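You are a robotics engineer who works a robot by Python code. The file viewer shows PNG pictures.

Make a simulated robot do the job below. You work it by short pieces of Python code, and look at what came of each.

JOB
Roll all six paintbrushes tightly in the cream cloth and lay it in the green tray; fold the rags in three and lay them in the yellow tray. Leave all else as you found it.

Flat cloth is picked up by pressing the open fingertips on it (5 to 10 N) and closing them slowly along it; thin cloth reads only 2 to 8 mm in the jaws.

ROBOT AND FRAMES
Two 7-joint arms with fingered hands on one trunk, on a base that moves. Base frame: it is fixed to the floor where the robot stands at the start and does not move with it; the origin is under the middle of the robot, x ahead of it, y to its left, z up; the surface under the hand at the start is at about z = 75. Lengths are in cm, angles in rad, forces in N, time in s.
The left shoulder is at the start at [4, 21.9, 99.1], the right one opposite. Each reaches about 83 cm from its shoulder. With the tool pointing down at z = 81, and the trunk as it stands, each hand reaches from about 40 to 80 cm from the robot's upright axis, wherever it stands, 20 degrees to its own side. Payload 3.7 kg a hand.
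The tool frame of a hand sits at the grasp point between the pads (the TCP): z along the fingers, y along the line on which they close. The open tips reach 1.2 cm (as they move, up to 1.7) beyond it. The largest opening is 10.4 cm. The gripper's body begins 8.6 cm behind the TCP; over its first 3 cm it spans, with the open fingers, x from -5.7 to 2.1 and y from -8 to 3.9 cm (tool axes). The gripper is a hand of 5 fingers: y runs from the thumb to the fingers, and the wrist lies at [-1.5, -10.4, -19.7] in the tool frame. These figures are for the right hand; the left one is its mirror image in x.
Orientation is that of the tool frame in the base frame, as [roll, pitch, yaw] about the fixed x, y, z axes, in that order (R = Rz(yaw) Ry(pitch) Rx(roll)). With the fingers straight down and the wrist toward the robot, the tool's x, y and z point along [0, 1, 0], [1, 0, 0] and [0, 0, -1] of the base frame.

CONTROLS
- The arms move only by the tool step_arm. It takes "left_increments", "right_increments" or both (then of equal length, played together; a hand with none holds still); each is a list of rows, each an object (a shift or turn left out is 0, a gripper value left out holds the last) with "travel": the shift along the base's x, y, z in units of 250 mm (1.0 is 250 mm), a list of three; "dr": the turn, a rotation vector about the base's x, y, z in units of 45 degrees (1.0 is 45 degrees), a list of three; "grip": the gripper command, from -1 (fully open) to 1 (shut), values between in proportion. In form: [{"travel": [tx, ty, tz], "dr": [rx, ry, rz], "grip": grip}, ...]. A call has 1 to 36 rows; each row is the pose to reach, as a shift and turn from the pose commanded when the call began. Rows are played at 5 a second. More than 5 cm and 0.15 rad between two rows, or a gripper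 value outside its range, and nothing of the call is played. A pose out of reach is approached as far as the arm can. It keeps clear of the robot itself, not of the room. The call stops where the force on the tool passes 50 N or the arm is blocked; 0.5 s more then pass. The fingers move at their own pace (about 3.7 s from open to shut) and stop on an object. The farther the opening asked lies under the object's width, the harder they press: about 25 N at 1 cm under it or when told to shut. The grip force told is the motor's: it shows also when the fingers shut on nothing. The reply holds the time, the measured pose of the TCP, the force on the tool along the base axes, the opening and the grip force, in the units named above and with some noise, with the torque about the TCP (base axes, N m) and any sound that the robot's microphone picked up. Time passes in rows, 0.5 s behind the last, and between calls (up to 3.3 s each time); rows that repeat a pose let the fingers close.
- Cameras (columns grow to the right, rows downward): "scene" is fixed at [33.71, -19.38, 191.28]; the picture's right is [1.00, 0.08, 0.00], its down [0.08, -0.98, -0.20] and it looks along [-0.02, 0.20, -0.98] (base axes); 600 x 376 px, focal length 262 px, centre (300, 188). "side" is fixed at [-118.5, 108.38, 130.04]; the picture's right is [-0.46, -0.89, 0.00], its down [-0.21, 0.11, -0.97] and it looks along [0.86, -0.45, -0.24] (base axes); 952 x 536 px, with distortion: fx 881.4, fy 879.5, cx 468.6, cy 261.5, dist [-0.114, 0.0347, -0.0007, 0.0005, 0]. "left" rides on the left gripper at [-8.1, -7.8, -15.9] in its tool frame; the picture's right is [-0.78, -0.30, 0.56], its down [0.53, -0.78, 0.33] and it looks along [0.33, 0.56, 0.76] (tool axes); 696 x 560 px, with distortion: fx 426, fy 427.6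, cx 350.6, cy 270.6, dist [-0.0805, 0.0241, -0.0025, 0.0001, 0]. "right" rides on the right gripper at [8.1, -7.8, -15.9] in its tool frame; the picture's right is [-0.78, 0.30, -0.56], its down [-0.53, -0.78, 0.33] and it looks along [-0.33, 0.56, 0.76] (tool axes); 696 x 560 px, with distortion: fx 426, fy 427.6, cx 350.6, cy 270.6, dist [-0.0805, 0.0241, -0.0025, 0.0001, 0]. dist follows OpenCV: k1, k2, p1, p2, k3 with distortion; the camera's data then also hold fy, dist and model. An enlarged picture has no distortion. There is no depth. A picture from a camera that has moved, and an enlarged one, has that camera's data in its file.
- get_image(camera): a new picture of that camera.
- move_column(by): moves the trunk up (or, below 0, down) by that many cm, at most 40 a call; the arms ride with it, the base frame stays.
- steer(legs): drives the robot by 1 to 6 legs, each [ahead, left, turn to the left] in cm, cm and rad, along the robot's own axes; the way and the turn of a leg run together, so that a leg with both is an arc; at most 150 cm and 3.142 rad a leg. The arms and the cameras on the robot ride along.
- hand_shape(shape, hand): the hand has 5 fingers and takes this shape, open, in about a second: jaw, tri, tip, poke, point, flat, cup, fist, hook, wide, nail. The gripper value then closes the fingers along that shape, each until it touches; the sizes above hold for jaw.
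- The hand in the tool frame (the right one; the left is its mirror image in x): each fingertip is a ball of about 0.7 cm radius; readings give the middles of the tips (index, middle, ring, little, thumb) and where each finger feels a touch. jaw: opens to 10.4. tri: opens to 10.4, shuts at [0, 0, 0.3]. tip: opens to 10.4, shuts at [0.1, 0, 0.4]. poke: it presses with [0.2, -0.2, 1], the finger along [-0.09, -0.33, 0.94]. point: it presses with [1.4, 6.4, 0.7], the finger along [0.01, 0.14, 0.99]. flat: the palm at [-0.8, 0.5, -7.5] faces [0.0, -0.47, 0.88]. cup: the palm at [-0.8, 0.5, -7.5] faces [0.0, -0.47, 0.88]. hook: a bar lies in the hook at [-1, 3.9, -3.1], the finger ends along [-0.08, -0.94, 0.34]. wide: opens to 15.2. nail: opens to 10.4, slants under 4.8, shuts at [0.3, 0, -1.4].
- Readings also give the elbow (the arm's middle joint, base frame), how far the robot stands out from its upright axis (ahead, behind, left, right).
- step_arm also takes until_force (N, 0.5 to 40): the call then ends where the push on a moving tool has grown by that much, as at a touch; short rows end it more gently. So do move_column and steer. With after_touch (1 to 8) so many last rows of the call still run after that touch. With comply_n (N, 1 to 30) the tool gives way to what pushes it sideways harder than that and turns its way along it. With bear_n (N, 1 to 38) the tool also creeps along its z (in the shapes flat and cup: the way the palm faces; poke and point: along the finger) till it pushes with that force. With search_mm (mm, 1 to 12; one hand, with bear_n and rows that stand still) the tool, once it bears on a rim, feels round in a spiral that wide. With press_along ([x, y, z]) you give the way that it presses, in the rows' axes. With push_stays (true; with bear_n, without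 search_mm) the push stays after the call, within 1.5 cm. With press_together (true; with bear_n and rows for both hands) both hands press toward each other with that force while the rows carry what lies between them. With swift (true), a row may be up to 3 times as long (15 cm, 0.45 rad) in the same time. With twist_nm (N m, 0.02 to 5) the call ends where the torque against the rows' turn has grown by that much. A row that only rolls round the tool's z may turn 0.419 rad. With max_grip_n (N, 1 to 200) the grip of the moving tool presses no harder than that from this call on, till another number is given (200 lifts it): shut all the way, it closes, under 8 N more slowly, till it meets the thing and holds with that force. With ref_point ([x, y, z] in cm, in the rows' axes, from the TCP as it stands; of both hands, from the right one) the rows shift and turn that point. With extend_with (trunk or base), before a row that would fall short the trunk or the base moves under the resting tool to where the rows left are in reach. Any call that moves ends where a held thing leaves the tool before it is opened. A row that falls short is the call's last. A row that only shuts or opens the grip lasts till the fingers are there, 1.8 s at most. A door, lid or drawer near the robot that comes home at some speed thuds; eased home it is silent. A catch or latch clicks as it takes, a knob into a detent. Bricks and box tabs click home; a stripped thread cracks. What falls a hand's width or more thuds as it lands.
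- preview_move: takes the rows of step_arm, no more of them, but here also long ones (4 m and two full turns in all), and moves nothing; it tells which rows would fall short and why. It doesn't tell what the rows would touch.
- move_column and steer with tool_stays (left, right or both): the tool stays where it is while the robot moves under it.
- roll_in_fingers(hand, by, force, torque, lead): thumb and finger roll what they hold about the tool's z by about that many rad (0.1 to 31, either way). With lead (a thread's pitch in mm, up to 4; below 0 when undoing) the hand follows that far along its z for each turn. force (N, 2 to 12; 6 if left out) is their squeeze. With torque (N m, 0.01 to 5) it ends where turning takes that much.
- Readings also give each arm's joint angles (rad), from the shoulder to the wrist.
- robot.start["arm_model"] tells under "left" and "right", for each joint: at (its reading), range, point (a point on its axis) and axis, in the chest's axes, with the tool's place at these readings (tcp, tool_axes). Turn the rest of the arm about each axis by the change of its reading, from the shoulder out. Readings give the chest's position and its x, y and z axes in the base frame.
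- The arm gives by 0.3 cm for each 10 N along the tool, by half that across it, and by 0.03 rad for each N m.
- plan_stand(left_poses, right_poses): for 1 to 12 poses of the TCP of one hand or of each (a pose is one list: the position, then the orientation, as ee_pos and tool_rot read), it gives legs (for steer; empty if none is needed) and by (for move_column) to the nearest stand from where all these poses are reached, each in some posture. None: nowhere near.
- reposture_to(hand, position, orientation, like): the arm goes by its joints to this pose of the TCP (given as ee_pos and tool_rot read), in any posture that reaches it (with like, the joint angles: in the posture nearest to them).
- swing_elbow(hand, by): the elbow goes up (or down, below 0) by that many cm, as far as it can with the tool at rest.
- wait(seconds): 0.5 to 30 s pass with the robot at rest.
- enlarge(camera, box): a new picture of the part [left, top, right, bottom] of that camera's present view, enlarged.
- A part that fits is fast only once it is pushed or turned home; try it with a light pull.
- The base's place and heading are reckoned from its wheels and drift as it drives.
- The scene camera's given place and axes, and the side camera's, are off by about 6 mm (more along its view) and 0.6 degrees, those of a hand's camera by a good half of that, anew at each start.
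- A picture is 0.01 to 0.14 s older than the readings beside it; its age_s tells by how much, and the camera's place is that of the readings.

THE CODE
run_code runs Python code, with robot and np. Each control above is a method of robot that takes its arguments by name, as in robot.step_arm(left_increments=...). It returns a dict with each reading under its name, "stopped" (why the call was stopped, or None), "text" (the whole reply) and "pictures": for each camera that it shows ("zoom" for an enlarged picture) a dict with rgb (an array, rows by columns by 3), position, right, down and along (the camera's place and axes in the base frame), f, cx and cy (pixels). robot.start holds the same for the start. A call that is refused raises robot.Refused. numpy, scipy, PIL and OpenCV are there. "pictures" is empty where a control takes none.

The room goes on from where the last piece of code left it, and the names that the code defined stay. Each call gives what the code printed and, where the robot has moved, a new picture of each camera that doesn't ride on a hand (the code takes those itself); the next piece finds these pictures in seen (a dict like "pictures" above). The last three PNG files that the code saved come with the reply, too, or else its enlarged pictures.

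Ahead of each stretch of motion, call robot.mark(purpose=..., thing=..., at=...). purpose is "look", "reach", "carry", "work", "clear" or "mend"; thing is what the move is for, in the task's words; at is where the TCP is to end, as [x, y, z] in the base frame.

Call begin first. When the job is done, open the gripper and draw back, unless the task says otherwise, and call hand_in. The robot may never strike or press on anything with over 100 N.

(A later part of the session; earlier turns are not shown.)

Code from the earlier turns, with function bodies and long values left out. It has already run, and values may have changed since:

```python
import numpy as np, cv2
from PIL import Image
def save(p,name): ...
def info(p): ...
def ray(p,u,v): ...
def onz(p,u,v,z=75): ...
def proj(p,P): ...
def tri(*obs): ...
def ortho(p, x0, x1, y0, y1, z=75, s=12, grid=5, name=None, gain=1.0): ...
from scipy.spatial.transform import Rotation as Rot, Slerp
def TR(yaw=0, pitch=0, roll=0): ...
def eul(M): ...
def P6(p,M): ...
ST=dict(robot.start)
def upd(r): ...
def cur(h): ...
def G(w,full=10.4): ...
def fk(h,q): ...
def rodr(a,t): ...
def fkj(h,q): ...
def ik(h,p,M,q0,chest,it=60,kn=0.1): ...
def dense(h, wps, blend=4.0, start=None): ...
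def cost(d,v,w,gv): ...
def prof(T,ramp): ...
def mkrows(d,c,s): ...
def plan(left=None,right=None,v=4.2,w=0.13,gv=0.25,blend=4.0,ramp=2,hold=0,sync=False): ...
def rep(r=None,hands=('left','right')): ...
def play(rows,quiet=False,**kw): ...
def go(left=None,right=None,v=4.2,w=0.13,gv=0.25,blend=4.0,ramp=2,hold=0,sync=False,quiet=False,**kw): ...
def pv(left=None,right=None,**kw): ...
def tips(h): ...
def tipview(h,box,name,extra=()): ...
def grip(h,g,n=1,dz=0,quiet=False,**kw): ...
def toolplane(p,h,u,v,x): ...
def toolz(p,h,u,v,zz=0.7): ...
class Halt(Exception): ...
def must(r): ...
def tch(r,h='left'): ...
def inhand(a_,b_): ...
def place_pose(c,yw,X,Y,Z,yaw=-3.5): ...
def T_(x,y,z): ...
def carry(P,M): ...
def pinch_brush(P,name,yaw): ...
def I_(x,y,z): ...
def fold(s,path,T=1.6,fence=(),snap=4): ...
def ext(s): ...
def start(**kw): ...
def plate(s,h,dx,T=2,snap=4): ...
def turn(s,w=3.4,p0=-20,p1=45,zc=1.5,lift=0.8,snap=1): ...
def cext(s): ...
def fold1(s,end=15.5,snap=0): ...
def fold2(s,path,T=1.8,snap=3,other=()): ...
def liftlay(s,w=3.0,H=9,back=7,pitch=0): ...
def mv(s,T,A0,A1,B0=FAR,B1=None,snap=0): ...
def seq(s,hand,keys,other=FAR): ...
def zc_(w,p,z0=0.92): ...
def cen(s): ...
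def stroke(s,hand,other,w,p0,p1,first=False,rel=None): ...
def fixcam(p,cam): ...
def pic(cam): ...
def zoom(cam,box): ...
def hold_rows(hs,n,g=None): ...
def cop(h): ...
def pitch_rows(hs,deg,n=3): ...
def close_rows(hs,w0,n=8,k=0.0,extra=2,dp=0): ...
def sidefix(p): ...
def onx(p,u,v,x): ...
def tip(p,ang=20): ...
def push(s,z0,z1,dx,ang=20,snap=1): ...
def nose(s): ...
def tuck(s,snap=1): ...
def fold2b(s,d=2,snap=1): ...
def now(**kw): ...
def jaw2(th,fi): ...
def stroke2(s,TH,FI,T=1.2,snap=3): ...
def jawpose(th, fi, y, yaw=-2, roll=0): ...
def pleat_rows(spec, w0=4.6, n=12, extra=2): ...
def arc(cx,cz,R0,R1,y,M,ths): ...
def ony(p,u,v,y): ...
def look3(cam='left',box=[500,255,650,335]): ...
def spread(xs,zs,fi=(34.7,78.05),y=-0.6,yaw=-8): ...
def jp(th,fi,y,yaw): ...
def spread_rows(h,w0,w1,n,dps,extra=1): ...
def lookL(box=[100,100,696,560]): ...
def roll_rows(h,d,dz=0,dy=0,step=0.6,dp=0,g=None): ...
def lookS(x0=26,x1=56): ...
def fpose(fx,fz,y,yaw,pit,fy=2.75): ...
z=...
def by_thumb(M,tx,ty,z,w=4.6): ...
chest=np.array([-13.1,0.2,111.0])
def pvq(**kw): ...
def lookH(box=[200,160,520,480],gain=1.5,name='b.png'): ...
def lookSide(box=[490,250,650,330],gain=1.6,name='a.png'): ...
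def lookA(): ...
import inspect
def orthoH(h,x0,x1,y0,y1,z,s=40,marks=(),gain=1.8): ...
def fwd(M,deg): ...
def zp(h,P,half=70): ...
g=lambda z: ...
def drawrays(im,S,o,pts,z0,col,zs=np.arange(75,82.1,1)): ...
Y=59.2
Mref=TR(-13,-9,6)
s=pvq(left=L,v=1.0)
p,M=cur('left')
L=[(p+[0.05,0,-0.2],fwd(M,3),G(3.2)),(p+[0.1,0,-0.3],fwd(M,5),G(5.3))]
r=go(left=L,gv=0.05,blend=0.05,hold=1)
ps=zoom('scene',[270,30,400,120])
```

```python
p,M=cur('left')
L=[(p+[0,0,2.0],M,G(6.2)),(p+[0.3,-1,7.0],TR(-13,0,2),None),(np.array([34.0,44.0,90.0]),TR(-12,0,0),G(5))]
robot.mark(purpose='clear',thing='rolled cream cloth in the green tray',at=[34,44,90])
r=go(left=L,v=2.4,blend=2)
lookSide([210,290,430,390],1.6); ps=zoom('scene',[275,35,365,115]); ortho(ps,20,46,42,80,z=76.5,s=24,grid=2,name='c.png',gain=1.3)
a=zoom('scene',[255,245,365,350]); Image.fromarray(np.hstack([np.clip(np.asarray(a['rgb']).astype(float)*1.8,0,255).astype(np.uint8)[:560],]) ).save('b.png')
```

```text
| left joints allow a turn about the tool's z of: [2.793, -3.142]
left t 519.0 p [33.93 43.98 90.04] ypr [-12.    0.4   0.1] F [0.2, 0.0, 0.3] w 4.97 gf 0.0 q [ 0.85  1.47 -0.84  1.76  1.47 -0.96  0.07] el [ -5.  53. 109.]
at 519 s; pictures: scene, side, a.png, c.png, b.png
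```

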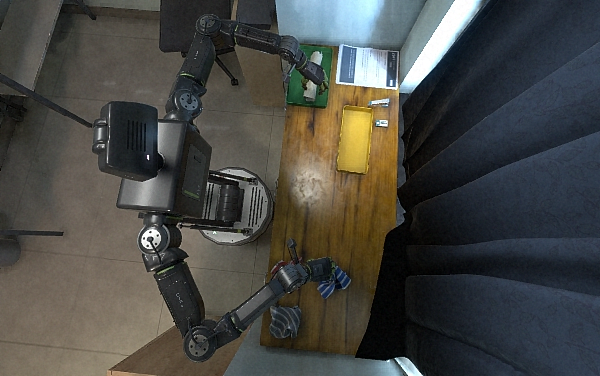

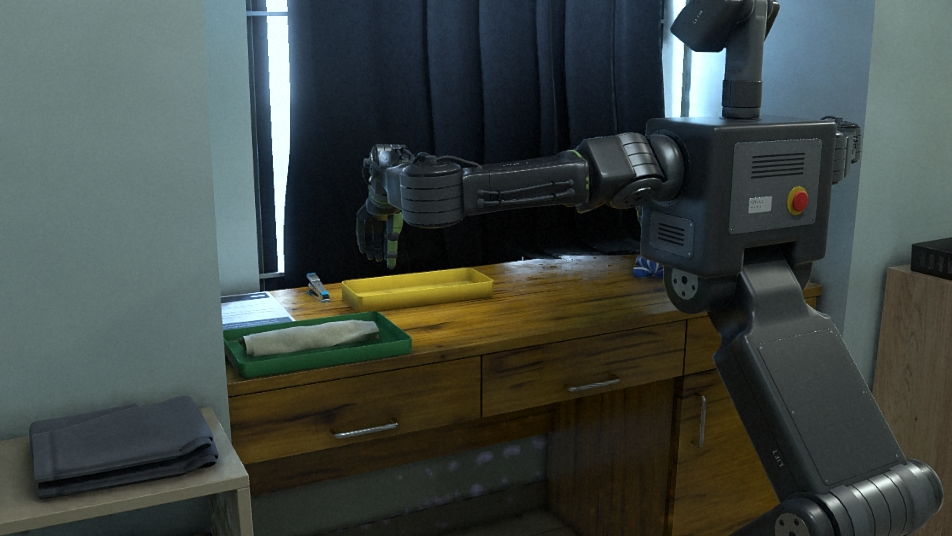

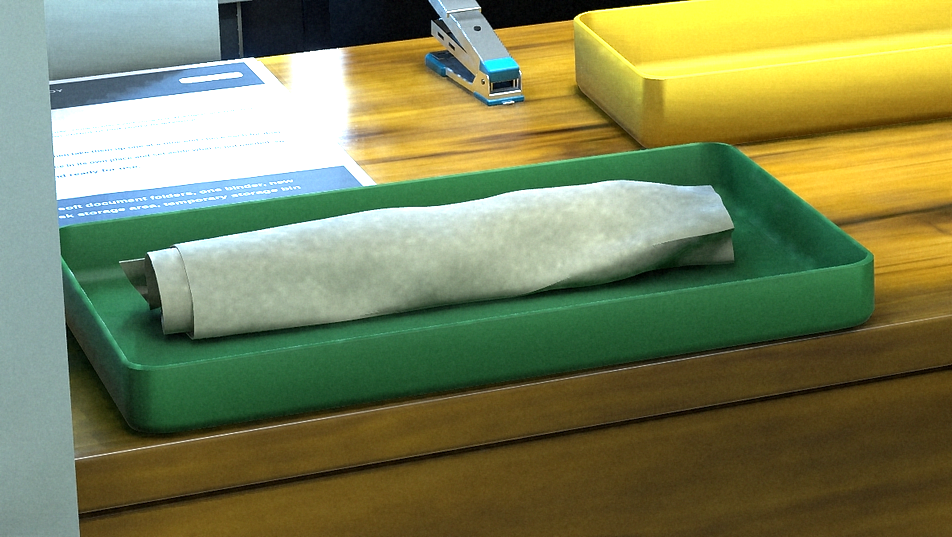

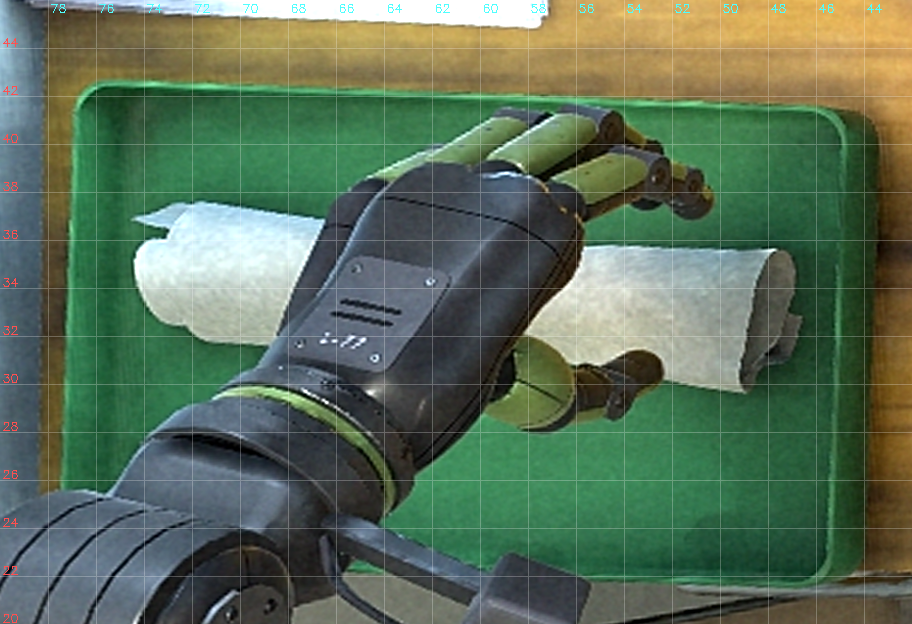

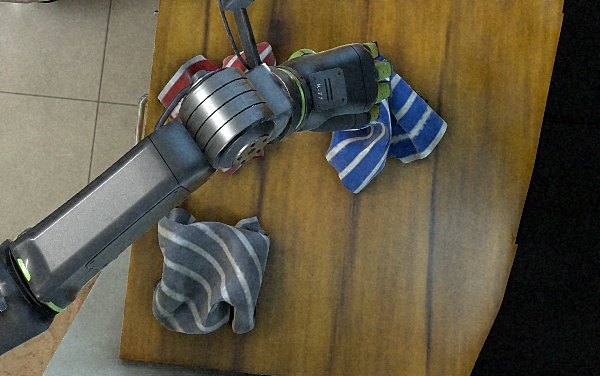

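```python
pr=pic('right'); Image.fromarray(np.clip(np.asarray(pr['rgb']).astype(float)*1.6,0,255).astype(np.uint8)).save('a.png')
a=zoom('scene',[262,298,312,344]); b=zoom('scene',[308,255,358,303])
Image.fromarray(np.hstack([g(a),g(b)])).save('b.png')
import os,glob
print([ (f,os.path.getsize(f)) for f in glob.glob('*.png')]); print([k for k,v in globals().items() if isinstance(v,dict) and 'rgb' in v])
print(robot.start['pictures'].keys())
s0=robot.start['pictures']['scene']; Image.fromarray(np.clip(np.asarray(s0['rgb'])[245:350,255:365].astype(float)*1.8,0,255).astype(np.uint8)).resize((880,840),Image.BICUBIC).save('c.png')
```

```text
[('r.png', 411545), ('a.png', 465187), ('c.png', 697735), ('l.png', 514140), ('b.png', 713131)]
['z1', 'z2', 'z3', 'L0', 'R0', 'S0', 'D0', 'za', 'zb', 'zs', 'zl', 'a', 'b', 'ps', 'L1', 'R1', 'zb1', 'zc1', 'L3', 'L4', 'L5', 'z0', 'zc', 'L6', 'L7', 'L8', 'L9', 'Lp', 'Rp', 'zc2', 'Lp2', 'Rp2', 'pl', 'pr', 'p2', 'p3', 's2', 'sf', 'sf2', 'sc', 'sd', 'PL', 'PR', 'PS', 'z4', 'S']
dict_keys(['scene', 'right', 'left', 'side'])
at 519 s; pictures: a.png, b.png, c.png
```

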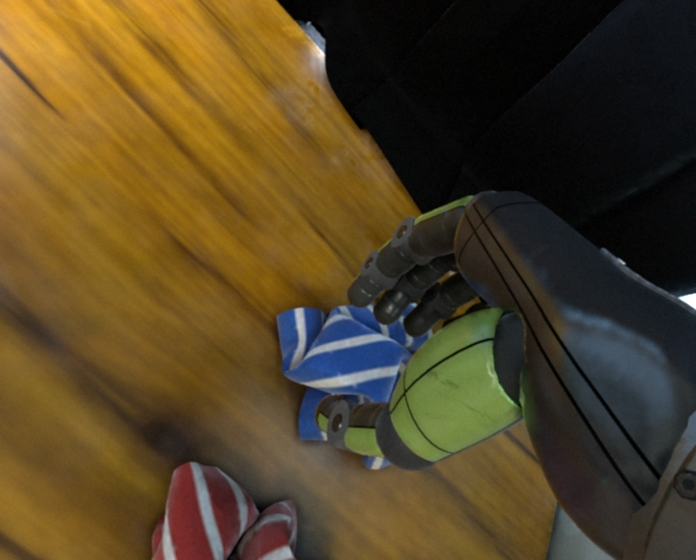

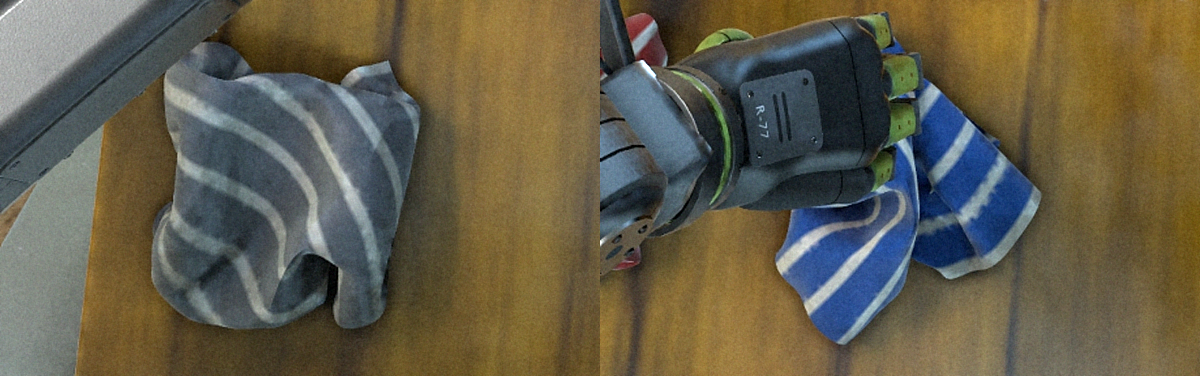

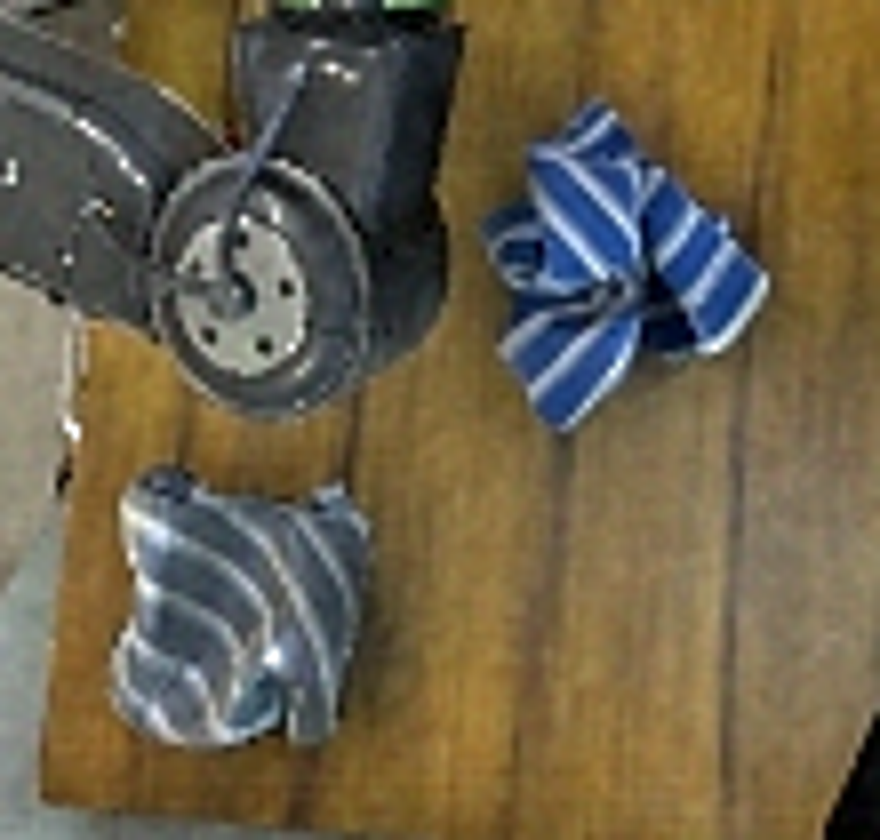

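```python
ps=zoom('scene',[60,0,300,260]); ortho(ps,-70,30,-45,130,z=5,s=5,grid=10,name='a.png',gain=1.6)
ps=zoom('scene',[325,95,395,185]); ortho(ps,44,70,8,52,z=78.5,s=20,grid=2,name='b.png',gain=1.0)
S=lookSide([330,250,510,330],1.2,name='c.png')
print(ST['text'][-900:])
def pose(p,M): return list(map(float,p))+Rot.from_matrix(M).as_euler('xyz').tolist()
lp=[pose([60,43,79],TR(0,0,0)),pose([50,43,79],TR(0,0,0)),pose([52,43,108],TR(0,0,0)),pose([38,28,92],TR(0,0,0))]
rp=[pose([60,17,79],TR(0,0,0)),pose([50,17,79],TR(0,0,0)),pose([52,17,108],TR(0,0,0)),pose([38,22,119],TR(0,0,0)),pose([33,-48,78],TR(-30,0,0)),pose([48,-33,79],TR(-10,0,0))]
print(robot.plan_stand(left_poses=lp,right_poses=rp)['text'])
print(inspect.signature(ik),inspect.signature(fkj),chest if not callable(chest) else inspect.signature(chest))
```

```text
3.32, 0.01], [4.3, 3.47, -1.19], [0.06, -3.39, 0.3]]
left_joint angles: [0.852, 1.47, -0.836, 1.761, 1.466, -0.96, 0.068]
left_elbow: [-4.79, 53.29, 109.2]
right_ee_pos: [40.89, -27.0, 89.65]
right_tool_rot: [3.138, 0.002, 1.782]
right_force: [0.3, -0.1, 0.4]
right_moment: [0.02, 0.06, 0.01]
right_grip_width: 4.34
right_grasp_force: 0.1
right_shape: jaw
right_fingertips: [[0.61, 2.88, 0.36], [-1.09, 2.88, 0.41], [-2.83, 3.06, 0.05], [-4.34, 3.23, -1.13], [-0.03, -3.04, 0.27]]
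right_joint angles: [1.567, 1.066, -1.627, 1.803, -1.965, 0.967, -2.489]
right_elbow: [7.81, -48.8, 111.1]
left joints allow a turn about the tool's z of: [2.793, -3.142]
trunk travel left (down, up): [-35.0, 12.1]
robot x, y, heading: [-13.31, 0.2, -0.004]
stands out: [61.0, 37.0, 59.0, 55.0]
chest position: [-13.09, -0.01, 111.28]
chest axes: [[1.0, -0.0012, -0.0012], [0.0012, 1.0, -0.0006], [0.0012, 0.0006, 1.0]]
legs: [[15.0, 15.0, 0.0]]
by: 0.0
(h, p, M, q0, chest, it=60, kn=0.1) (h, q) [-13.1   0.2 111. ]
at 519 s; pictures: scene, side, a.png, b.png, c.png
```

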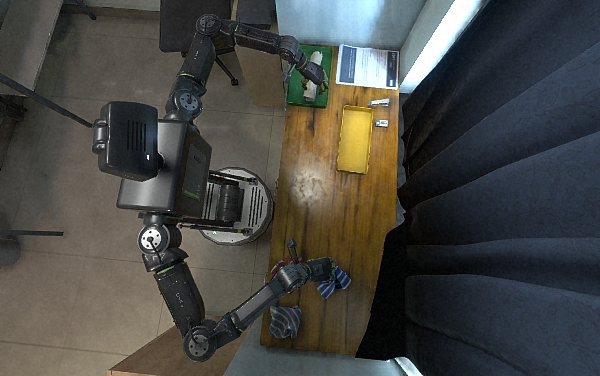

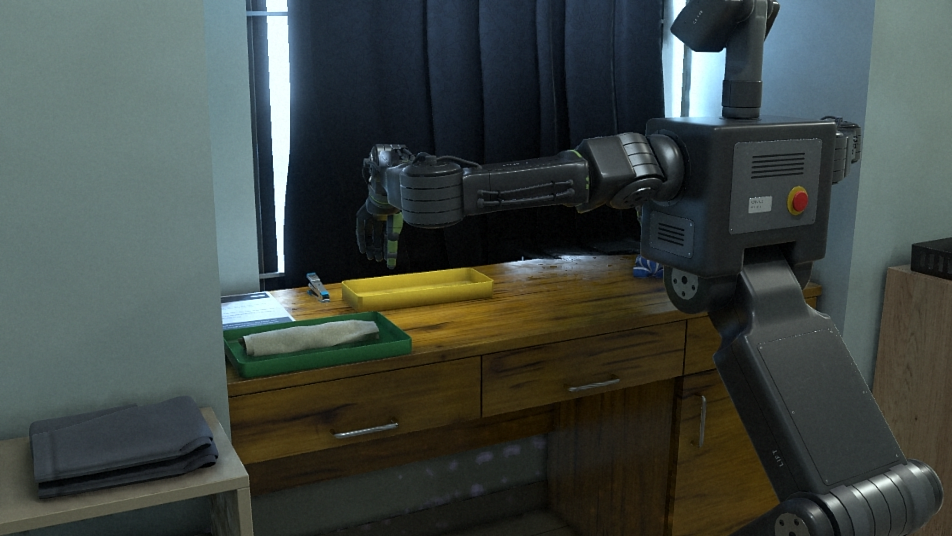

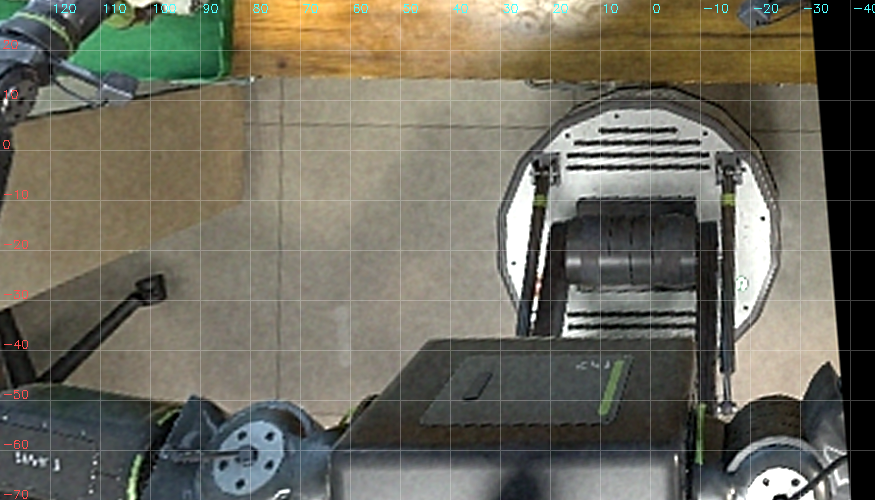

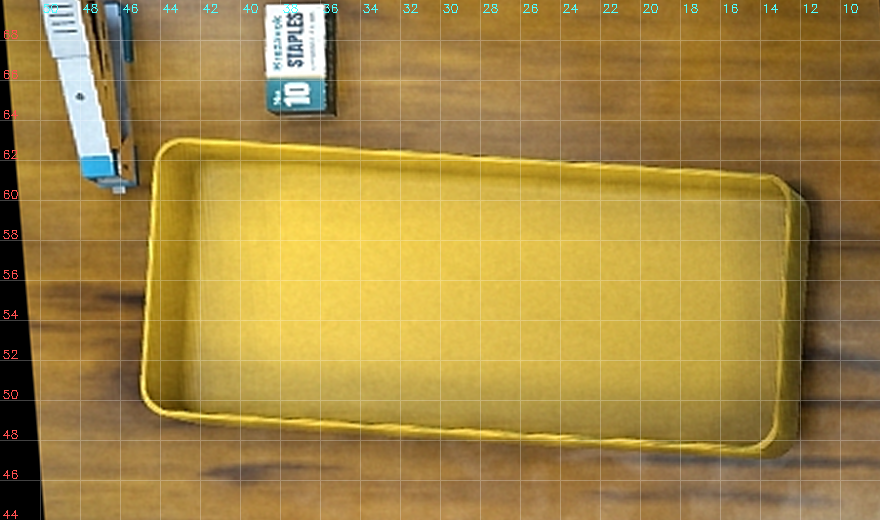

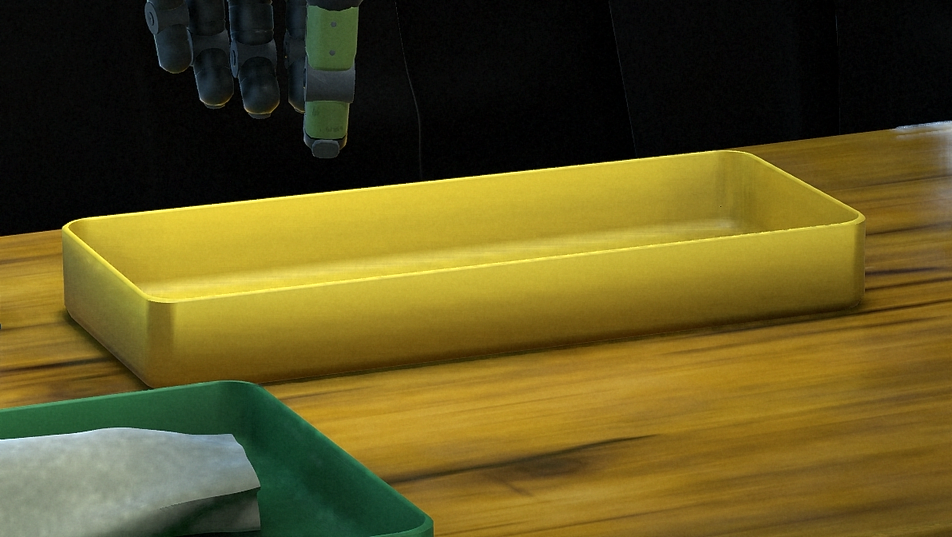

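```python
robot.mark(purpose='reach',thing='rags and yellow tray (stand between them)',at=[51,-10,90])
r=upd(robot.steer(legs=[[10.0,17.0,0.0]])); rep(r); print(r['text'][-330:])
RS=zoom('scene',[262,250,358,346]); ortho(RS,20,58,-60,-22,z=78,s=26,grid=2,name='a.png',gain=1.7)
a=zoom('scene',[270,252,314,298]); b=zoom('scene',[310,255,354,301]); c=zoom('scene',[264,298,308,344])
Image.fromarray(np.hstack([g(a),g(b),g(c)])).save('b.png')
```

```text
left t 521.1 p [44.18 61.05 90.03] ypr [-12.1   0.4   0.1] F [-0.4, -0.5, 0.5] w 4.99 gf 0.0 q [ 0.85  1.47 -0.84  1.76  1.47 -0.96  0.07] el [  6.  70. 109.]
right t 521.1 p [51.04 -9.96 89.64] ypr [12.  -0.2 -0.1] F [0.2, 0.1, 0.2] w 4.34 gf 0.2 q [ 1.57  1.07 -1.63  1.8  -1.96  0.97 -2.49] el [ 18. -32. 111.]
, 1.066, -1.627, 1.805, -1.965, 0.967, -2.489]
right_elbow: [17.89, -31.8, 111.1]
trunk travel left (down, up): [-35.0, 12.1]
robot x, y, heading: [-2.81, 16.76, -0.003]
stands out: [61.0, 37.0, 59.0, 55.0]
chest position: [-2.91, 17.11, 111.25]
chest axes: [[1.0, -0.0028, -0.0014], [0.0028, 1.0, -0.0008], [0.0014, 0.0008, 1.0]]
at 521 s; pictures: scene, side, a.png, b.png
```

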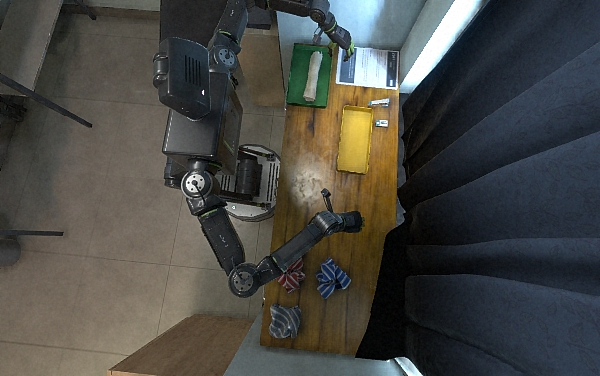

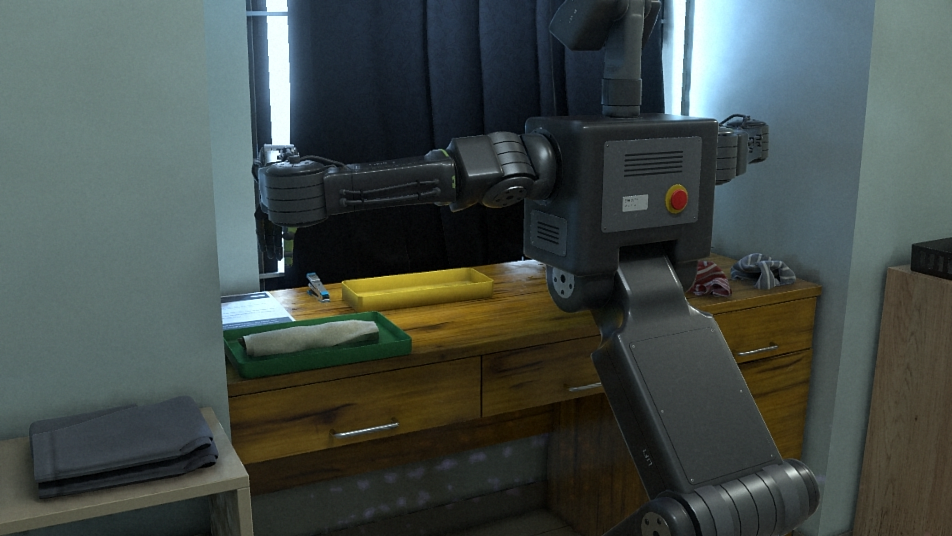

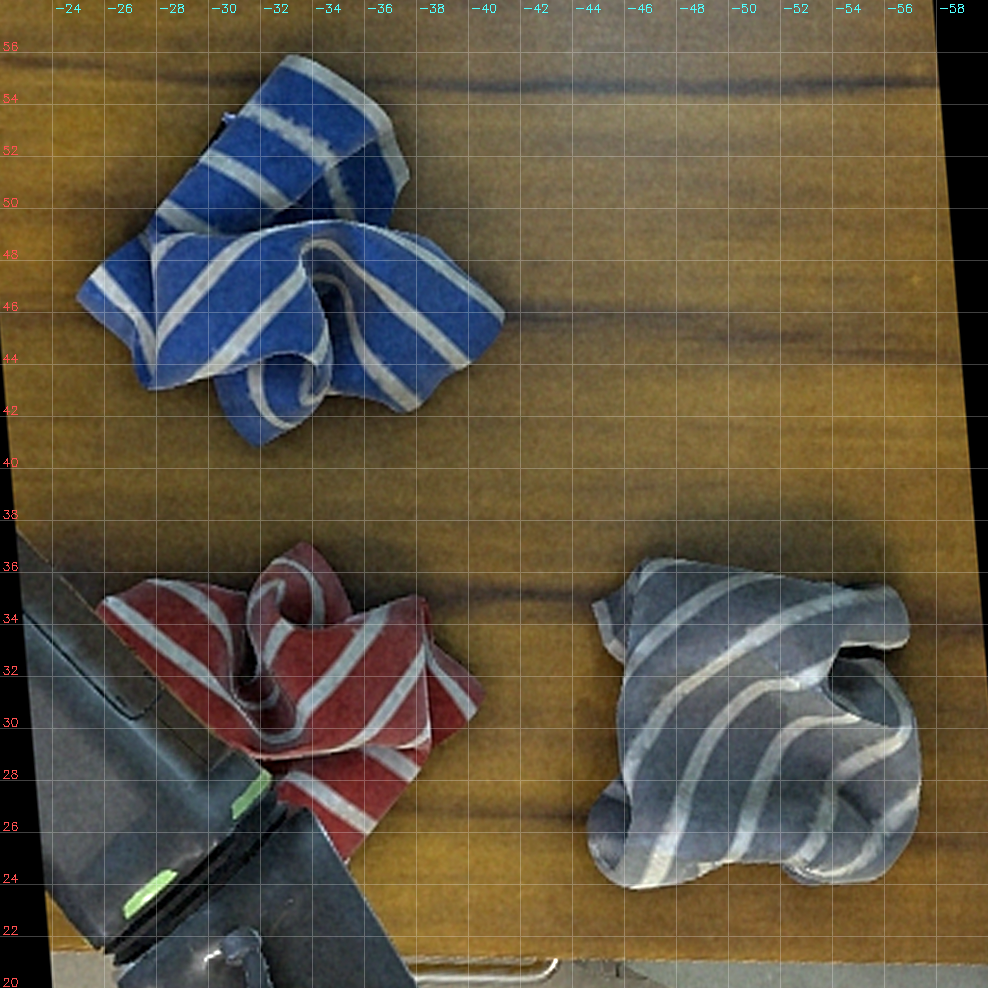

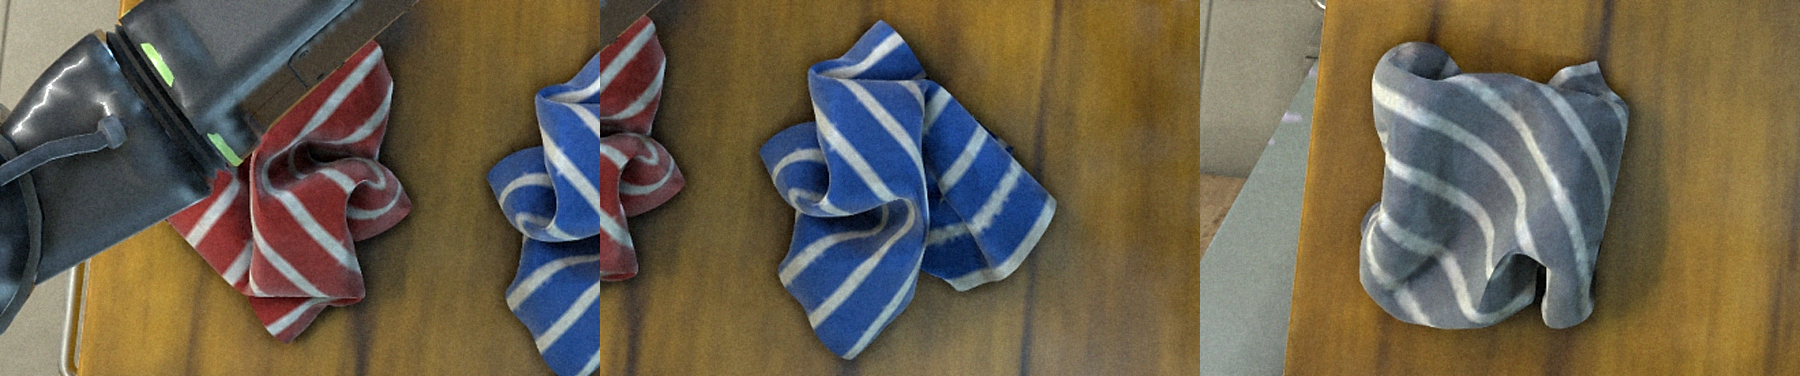

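```python
S=lookSide([680,240,810,310],2.4,name='a.png')
pr=pic('right'); Image.fromarray(np.clip(np.asarray(pr['rgb']).astype(float)*1.6,0,255).astype(np.uint8)).save('b.png')
ps=zoom('scene',[280,195,375,250]); im=np.clip(np.asarray(ps['rgb']).astype(float)*1.8,0,255).astype(np.uint8).copy()
for t in tips('right'):
    u,v=proj(ps,t); cv2.circle(im,(int(u),int(v)),5,(255,0,0),1)
Image.fromarray(im).save('c.png')
```

```text
at 521 s; pictures: a.png, b.png, c.png
```

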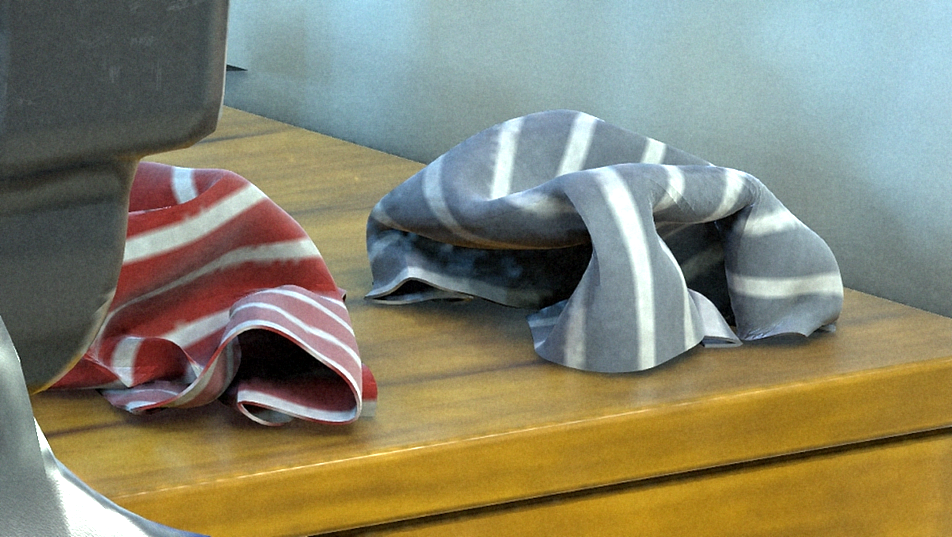

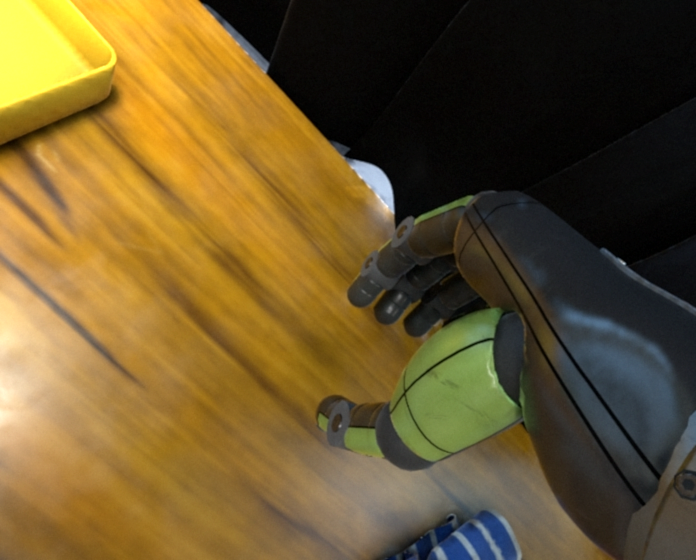

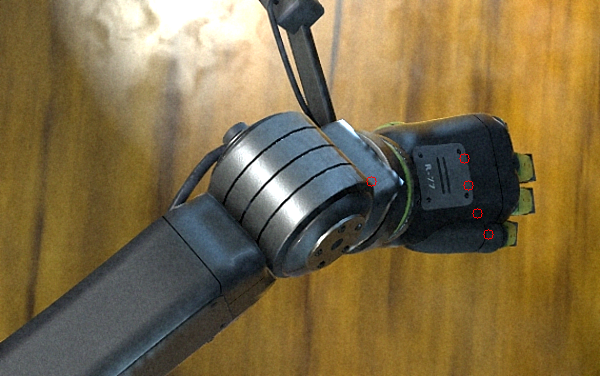

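```python
chest=np.array([-2.9,17.1,111.2])
# left hand pointing right (roll), grabbing a hanging corner
for roll in (-90,-60,-45,45,60,90):
    M=TR(0,0,roll); print(roll,'fingers',M[:,2].round(2),end=' | ')
print()
for P in ([38,30,92],[42,30,92],[38,24,90]):
  for yw,roll in [(0,-45),(0,-65),(0,-90),(20,-65),(30,-90)]:
    print(P,yw,roll,pvq(left=[(np.array([P[0]+1,P[1]+12,P[2]+2]),TR(yw,0,roll*0.8),None),(np.array(P,float),TR(yw,0,roll),None)],v=4.8,w=0.14)[:150])
```

```text
-90 fingers [ 0. -1. -0.] | -60 fingers [ 0.   -0.87 -0.5 ] | -45 fingers [ 0.   -0.71 -0.71] | 45 fingers [ 0.    0.71 -0.71] | 60 fingers [ 0.    0.87 -0.5 ] | 90 fingers [ 0.  1. -0.] | 
[38, 30, 92] 0 -45 10 rows: every row is in reach
[38, 30, 92] 0 -65 12 rows: every row is in reach
[38, 30, 92] 0 -90 14 rows: every row is in reach
[38, 30, 92] 20 -65 13 rows: every row is in reach
[38, 30, 92] 30 -90 15 rows: every row is in reach
[42, 30, 92] 0 -45 10 rows: every row is in reach
[42, 30, 92] 0 -65 12 rows: every row is in reach
[42, 30, 92] 0 -90 14 rows: every row is in reach
[42, 30, 92] 20 -65 13 rows: every row is in reach
[42, 30, 92] 30 -90 15 rows: every row is in reach
[38, 24, 90] 0 -45 10 rows: every row is in reach
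[38, 24, 90] 0 -65 12 rows: every row is in reach
[38, 24, 90] 0 -90 14 rows: every row is in reach
[38, 24, 90] 20 -65 13 rows: every row is in reach
[38, 24, 90] 30 -90 15 rows: every row is in reach
at 521 s; pictures: scene, side
```

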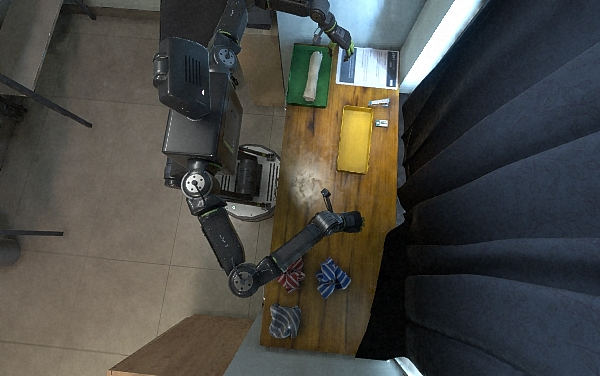

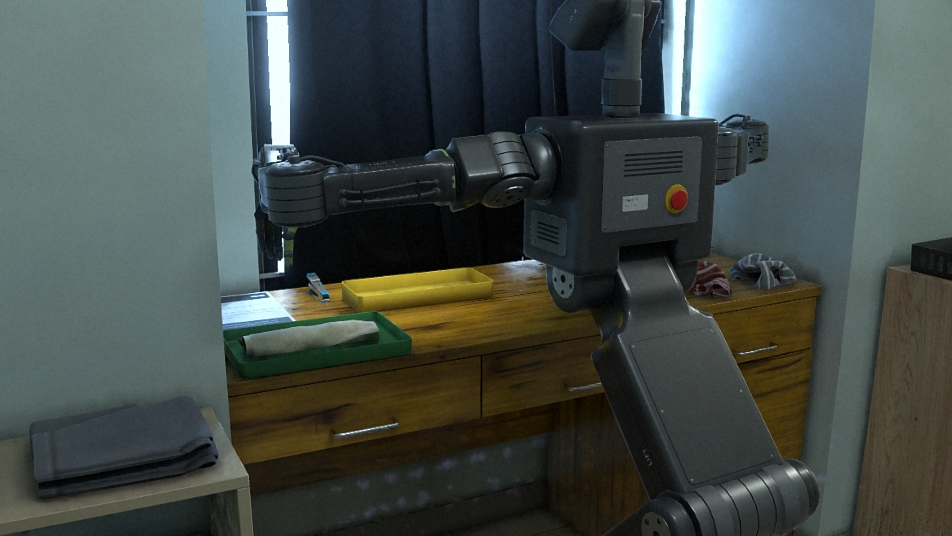

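```python
R=[(np.array([34.0,-29.0,87.5]),TR(-15,0,0),G(4.0))]
L=[(np.array([38.0,46.0,94.0]),TR(0,0,-50),G(6.0))]
s=pvq(left=L,right=R,v=3.0,sync=True); print(s)
robot.mark(purpose='reach',thing='red rag, corner',at=[33.5,-27,77.5])
if 'every row' in s: r=go(left=L,right=R,v=3.0,sync=True)
pr=pic('right'); z=zp('right',[33,-28,77.5],half=110); Image.fromarray(np.hstack([g(pr),g(z)])).save('a.png')
a=ortho(pr,24,40,-38,-20,z=77,s=36,grid=1,gain=1.9); b=ortho(RS,24,40,-38,-20,z=77,s=36,grid=1,gain=1.9); Image.fromarray(np.hstack([a,b])).save('b.png'); print(pr['position'])
```

```text
11 rows: every row is in reach
  | left joints allow a turn about the tool's z of: [0.0, 0.0]
  | right joints allow a turn about the tool's z of: [5.76, -0.349]
left t 524.6 p [38.01 45.93 93.93] ypr [  0.1  -0.1 -50.1] F [0.0, 0.1, 0.0] w 5.94 gf 0.1 q [ 0.74  1.68 -1.01  2.03  2.41 -0.46  0.06] el [  1.  71. 113.]
right t 524.6 p [ 34.01 -29.08  87.49] ypr [-15.   -0.2  -0. ] F [0.2, 0.1, 0.3] w 4.03 gf 0.1 q [ 1.5   1.79 -1.66  2.16 -2.1   0.94 -2.34] el [ -4. -36. 111.]
Traceback (most recent call last):
  File "code202", line 6, in <module>
    pr=pic('right'); z=zp('right',[33,-28,77.5],half=110); Image.fromarray(np.hstack([g(pr),g(z)])).save('a.png')
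                                                                           ~~~~~~~~~^^^^^^^^^^^^^^
ValueError: all the input array dimensions except for the concatenation axis must match exactly, but along dimension 0, the array at index 0 has size 560 and the array at index 1 has size 562
at 525 s; pictures: scene, side, 920_zoom.png
```

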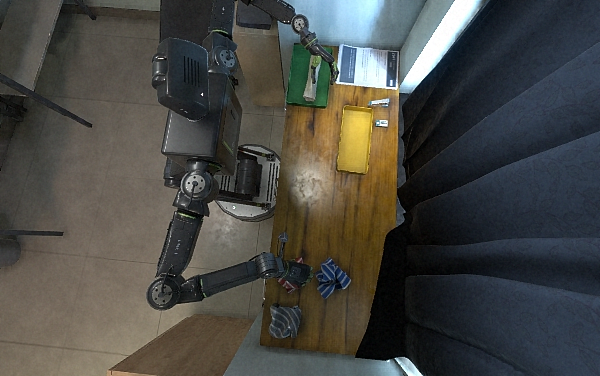

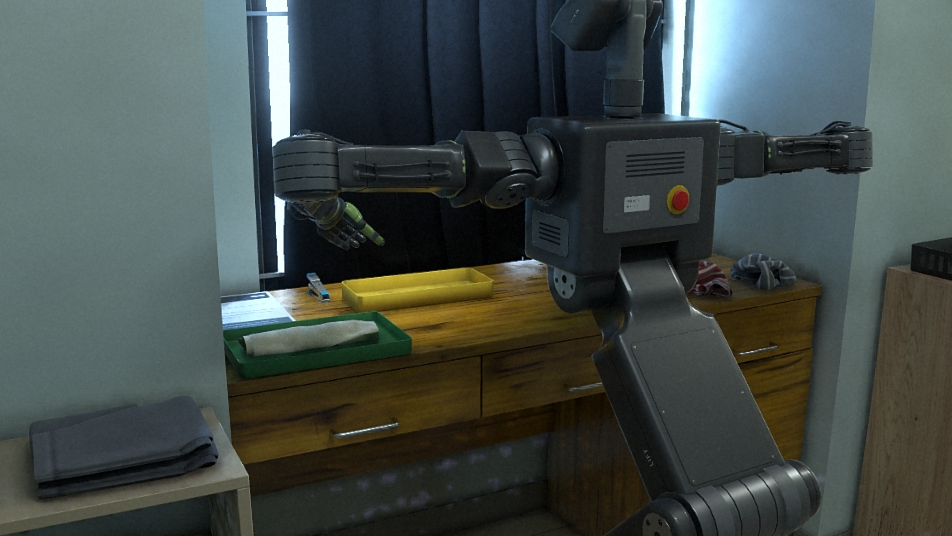

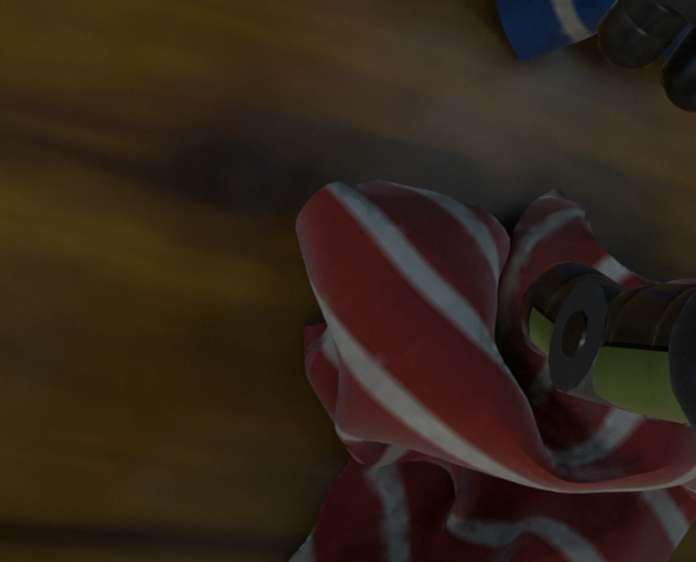

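```python
def gg(z,gain=2.2,gam=0.85,H=560):
    a=np.asarray(z['rgb']).astype(float)/255
    a=(np.clip(a*gain,0,1)**gam*255).astype(np.uint8)
    return cv2.resize(a,(int(a.shape[1]*H/a.shape[0]),H),interpolation=cv2.INTER_CUBIC)
z=zoom('right',[200,330,490,560]); Image.fromarray(np.hstack([gg(pr),gg(z)])).save('a.png')
a=ortho(pr,22,40,-38,-20,z=77,s=36,grid=1,gain=2.3); b=ortho(RS,22,40,-38,-20,z=77,s=36,grid=1,gain=1.9); Image.fromarray(np.hstack([a,b])).save('b.png'); print(pr['position'])
```

```text
[ 28.45 -18.79 103.05]
at 525 s; pictures: a.png, b.png
```

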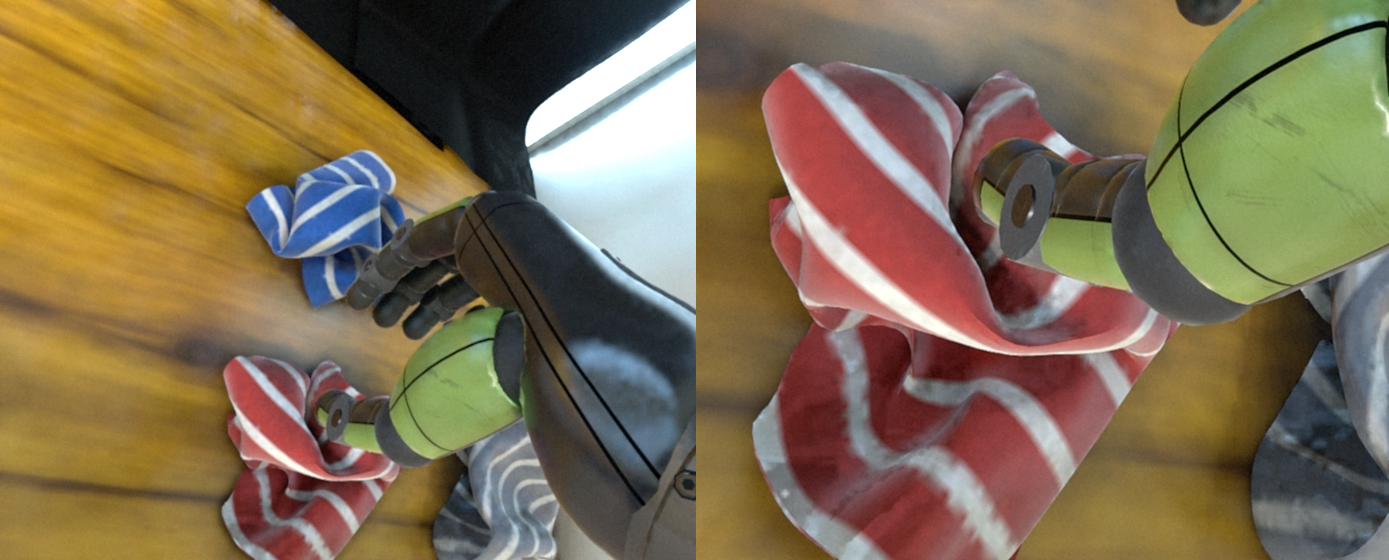

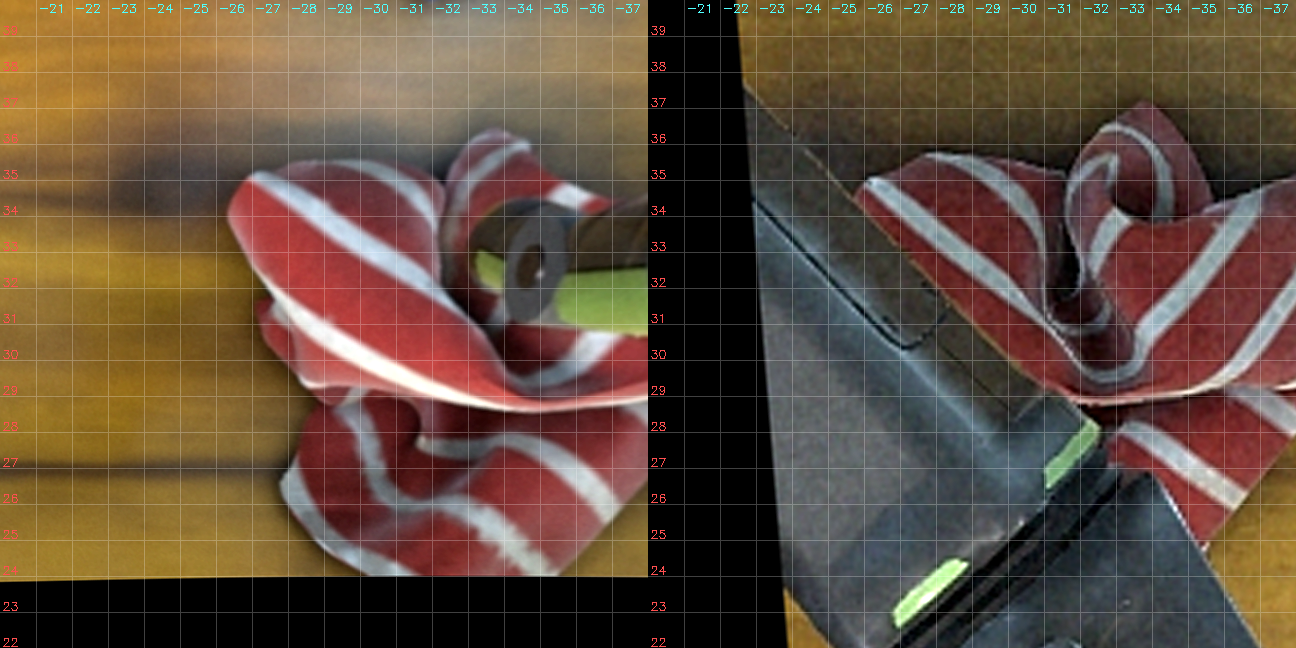

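```python
S=lookSide([680,240,810,310],2.4,name='a.png')
for u,v in [(200,170),(245,178),(290,225),(290,290),(350,422),(565,112),(620,165),(620,372)]:
    print((u,v),[onx(S,u,v,x).round(1) for x in (24,29,33)])
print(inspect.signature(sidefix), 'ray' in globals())
```

```text
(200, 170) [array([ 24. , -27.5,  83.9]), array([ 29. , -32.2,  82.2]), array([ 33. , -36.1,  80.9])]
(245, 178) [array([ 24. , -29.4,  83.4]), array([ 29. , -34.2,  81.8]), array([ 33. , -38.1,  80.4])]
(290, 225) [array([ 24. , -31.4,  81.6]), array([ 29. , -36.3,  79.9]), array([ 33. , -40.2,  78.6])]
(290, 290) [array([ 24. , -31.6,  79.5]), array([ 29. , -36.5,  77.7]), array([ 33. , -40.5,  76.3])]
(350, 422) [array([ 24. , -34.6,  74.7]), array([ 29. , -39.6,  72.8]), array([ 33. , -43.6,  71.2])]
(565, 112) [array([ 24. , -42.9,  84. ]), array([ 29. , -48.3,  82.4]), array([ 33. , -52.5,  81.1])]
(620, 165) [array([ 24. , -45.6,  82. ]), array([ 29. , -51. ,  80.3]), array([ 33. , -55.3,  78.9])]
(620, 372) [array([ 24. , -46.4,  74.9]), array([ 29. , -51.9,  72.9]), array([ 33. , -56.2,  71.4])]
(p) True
at 525 s; pictures: a.png
```

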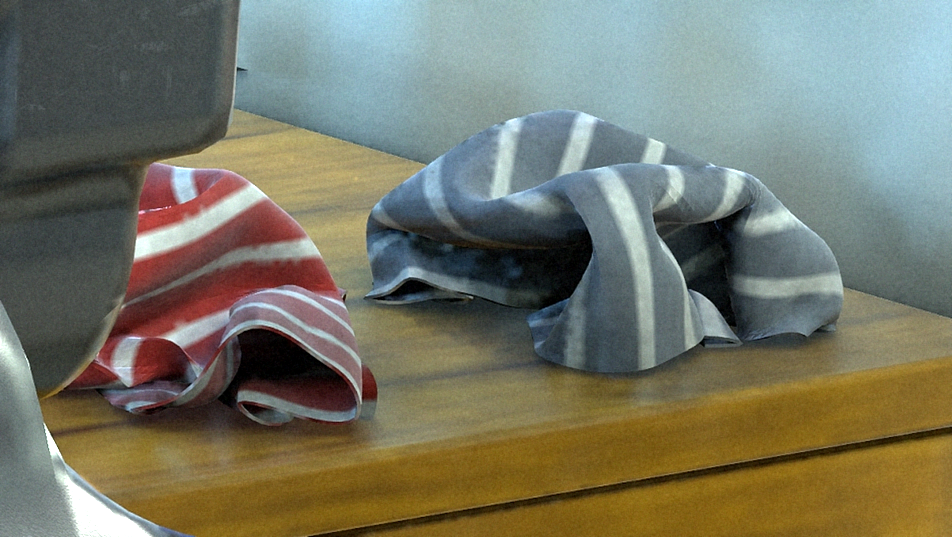

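```python
MR=TR(-12,0,0)
R=[(np.array([29.2,-32.3,84.0]),MR,G(3.8)),(np.array([29.0,-32.5,79.7]),MR,G(3.8))]
R2=[(np.array([29.5,-31.5,92.0]),MR,1.0),(np.array([34.0,-15,104.0]),TR(0,0,0),None),(np.array([40.0,16,107.0]),TR(15,0,0),None)]
s=pvq(right=R+R2,v=3.5); print(s)
robot.mark(purpose='reach',thing='red rag',at=[29.0,-32.5,79.7])
if 'every row' in s:
    r=go(right=R,v=1.8,blend=1.5,until_force=6)
    r=go(right=[(cur('right')[0],MR,1.0)],gv=0.2,hold=4,max_grip_n=15); tch(r,'right')
    if ST['right_grasp_force']>8:
        robot.mark(purpose='carry',thing='red rag, lifted to hang open',at=[40,16,107])
        r=go(right=R2,v=3.2,blend=6,ramp=3,hold=2)
lookSide([380,110,620,330],1.8); pl=pic('left'); Image.fromarray(np.hstack([gg(pl,1.6),gg(pic('right'),1.6)])).save('b.png')
```

```text
23 rows: every row is in reach
  | right joints allow a turn about the tool's z of: [5.76, -0.175]
right t 529.4 p [ 28.99 -32.53  79.62] ypr [-11.9   0.2  -0.2] F [-0.1, 0.1, 0.1] w 3.91 gf 0.0 q [ 1.44  1.9  -1.92  2.08 -2.23  0.6  -2.41] el [ -8. -36. 112.]
  | right joints allow a turn about the tool's z of: [5.76, -0.175]
right t 532.6 p [ 28.97 -32.53  79.62] ypr [-11.9   0.3   0.3] F [0.3, -0.3, 0.5] w 0.11 gf 14.7 q [ 1.44  1.9  -1.91  2.08 -2.21  0.59 -2.42] el [ -8. -36. 112.]
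  tips [[0.6, 0.8, 0.3], [-1.12, 0.79, 0.23], [-2.78, 0.31, -0.03], [-4.33, 0.49, -1.17], [0.07, -0.46, 0.13]] touch None
  | right joints allow a turn about the tool's z of: [2.443, -0.873]
right t 538.7 p [ 40.03  15.97 107.05] ypr [14.7 -0.4 -0.1] F [0.3, -0.3, -0.1] w 0.11 gf 15.6 q [ 1.79  0.43 -1.27  1.98 -1.86  1.66 -1.89] el [ 30. -16. 118.]
at 539 s; pictures: scene, side, a.png, b.png
```

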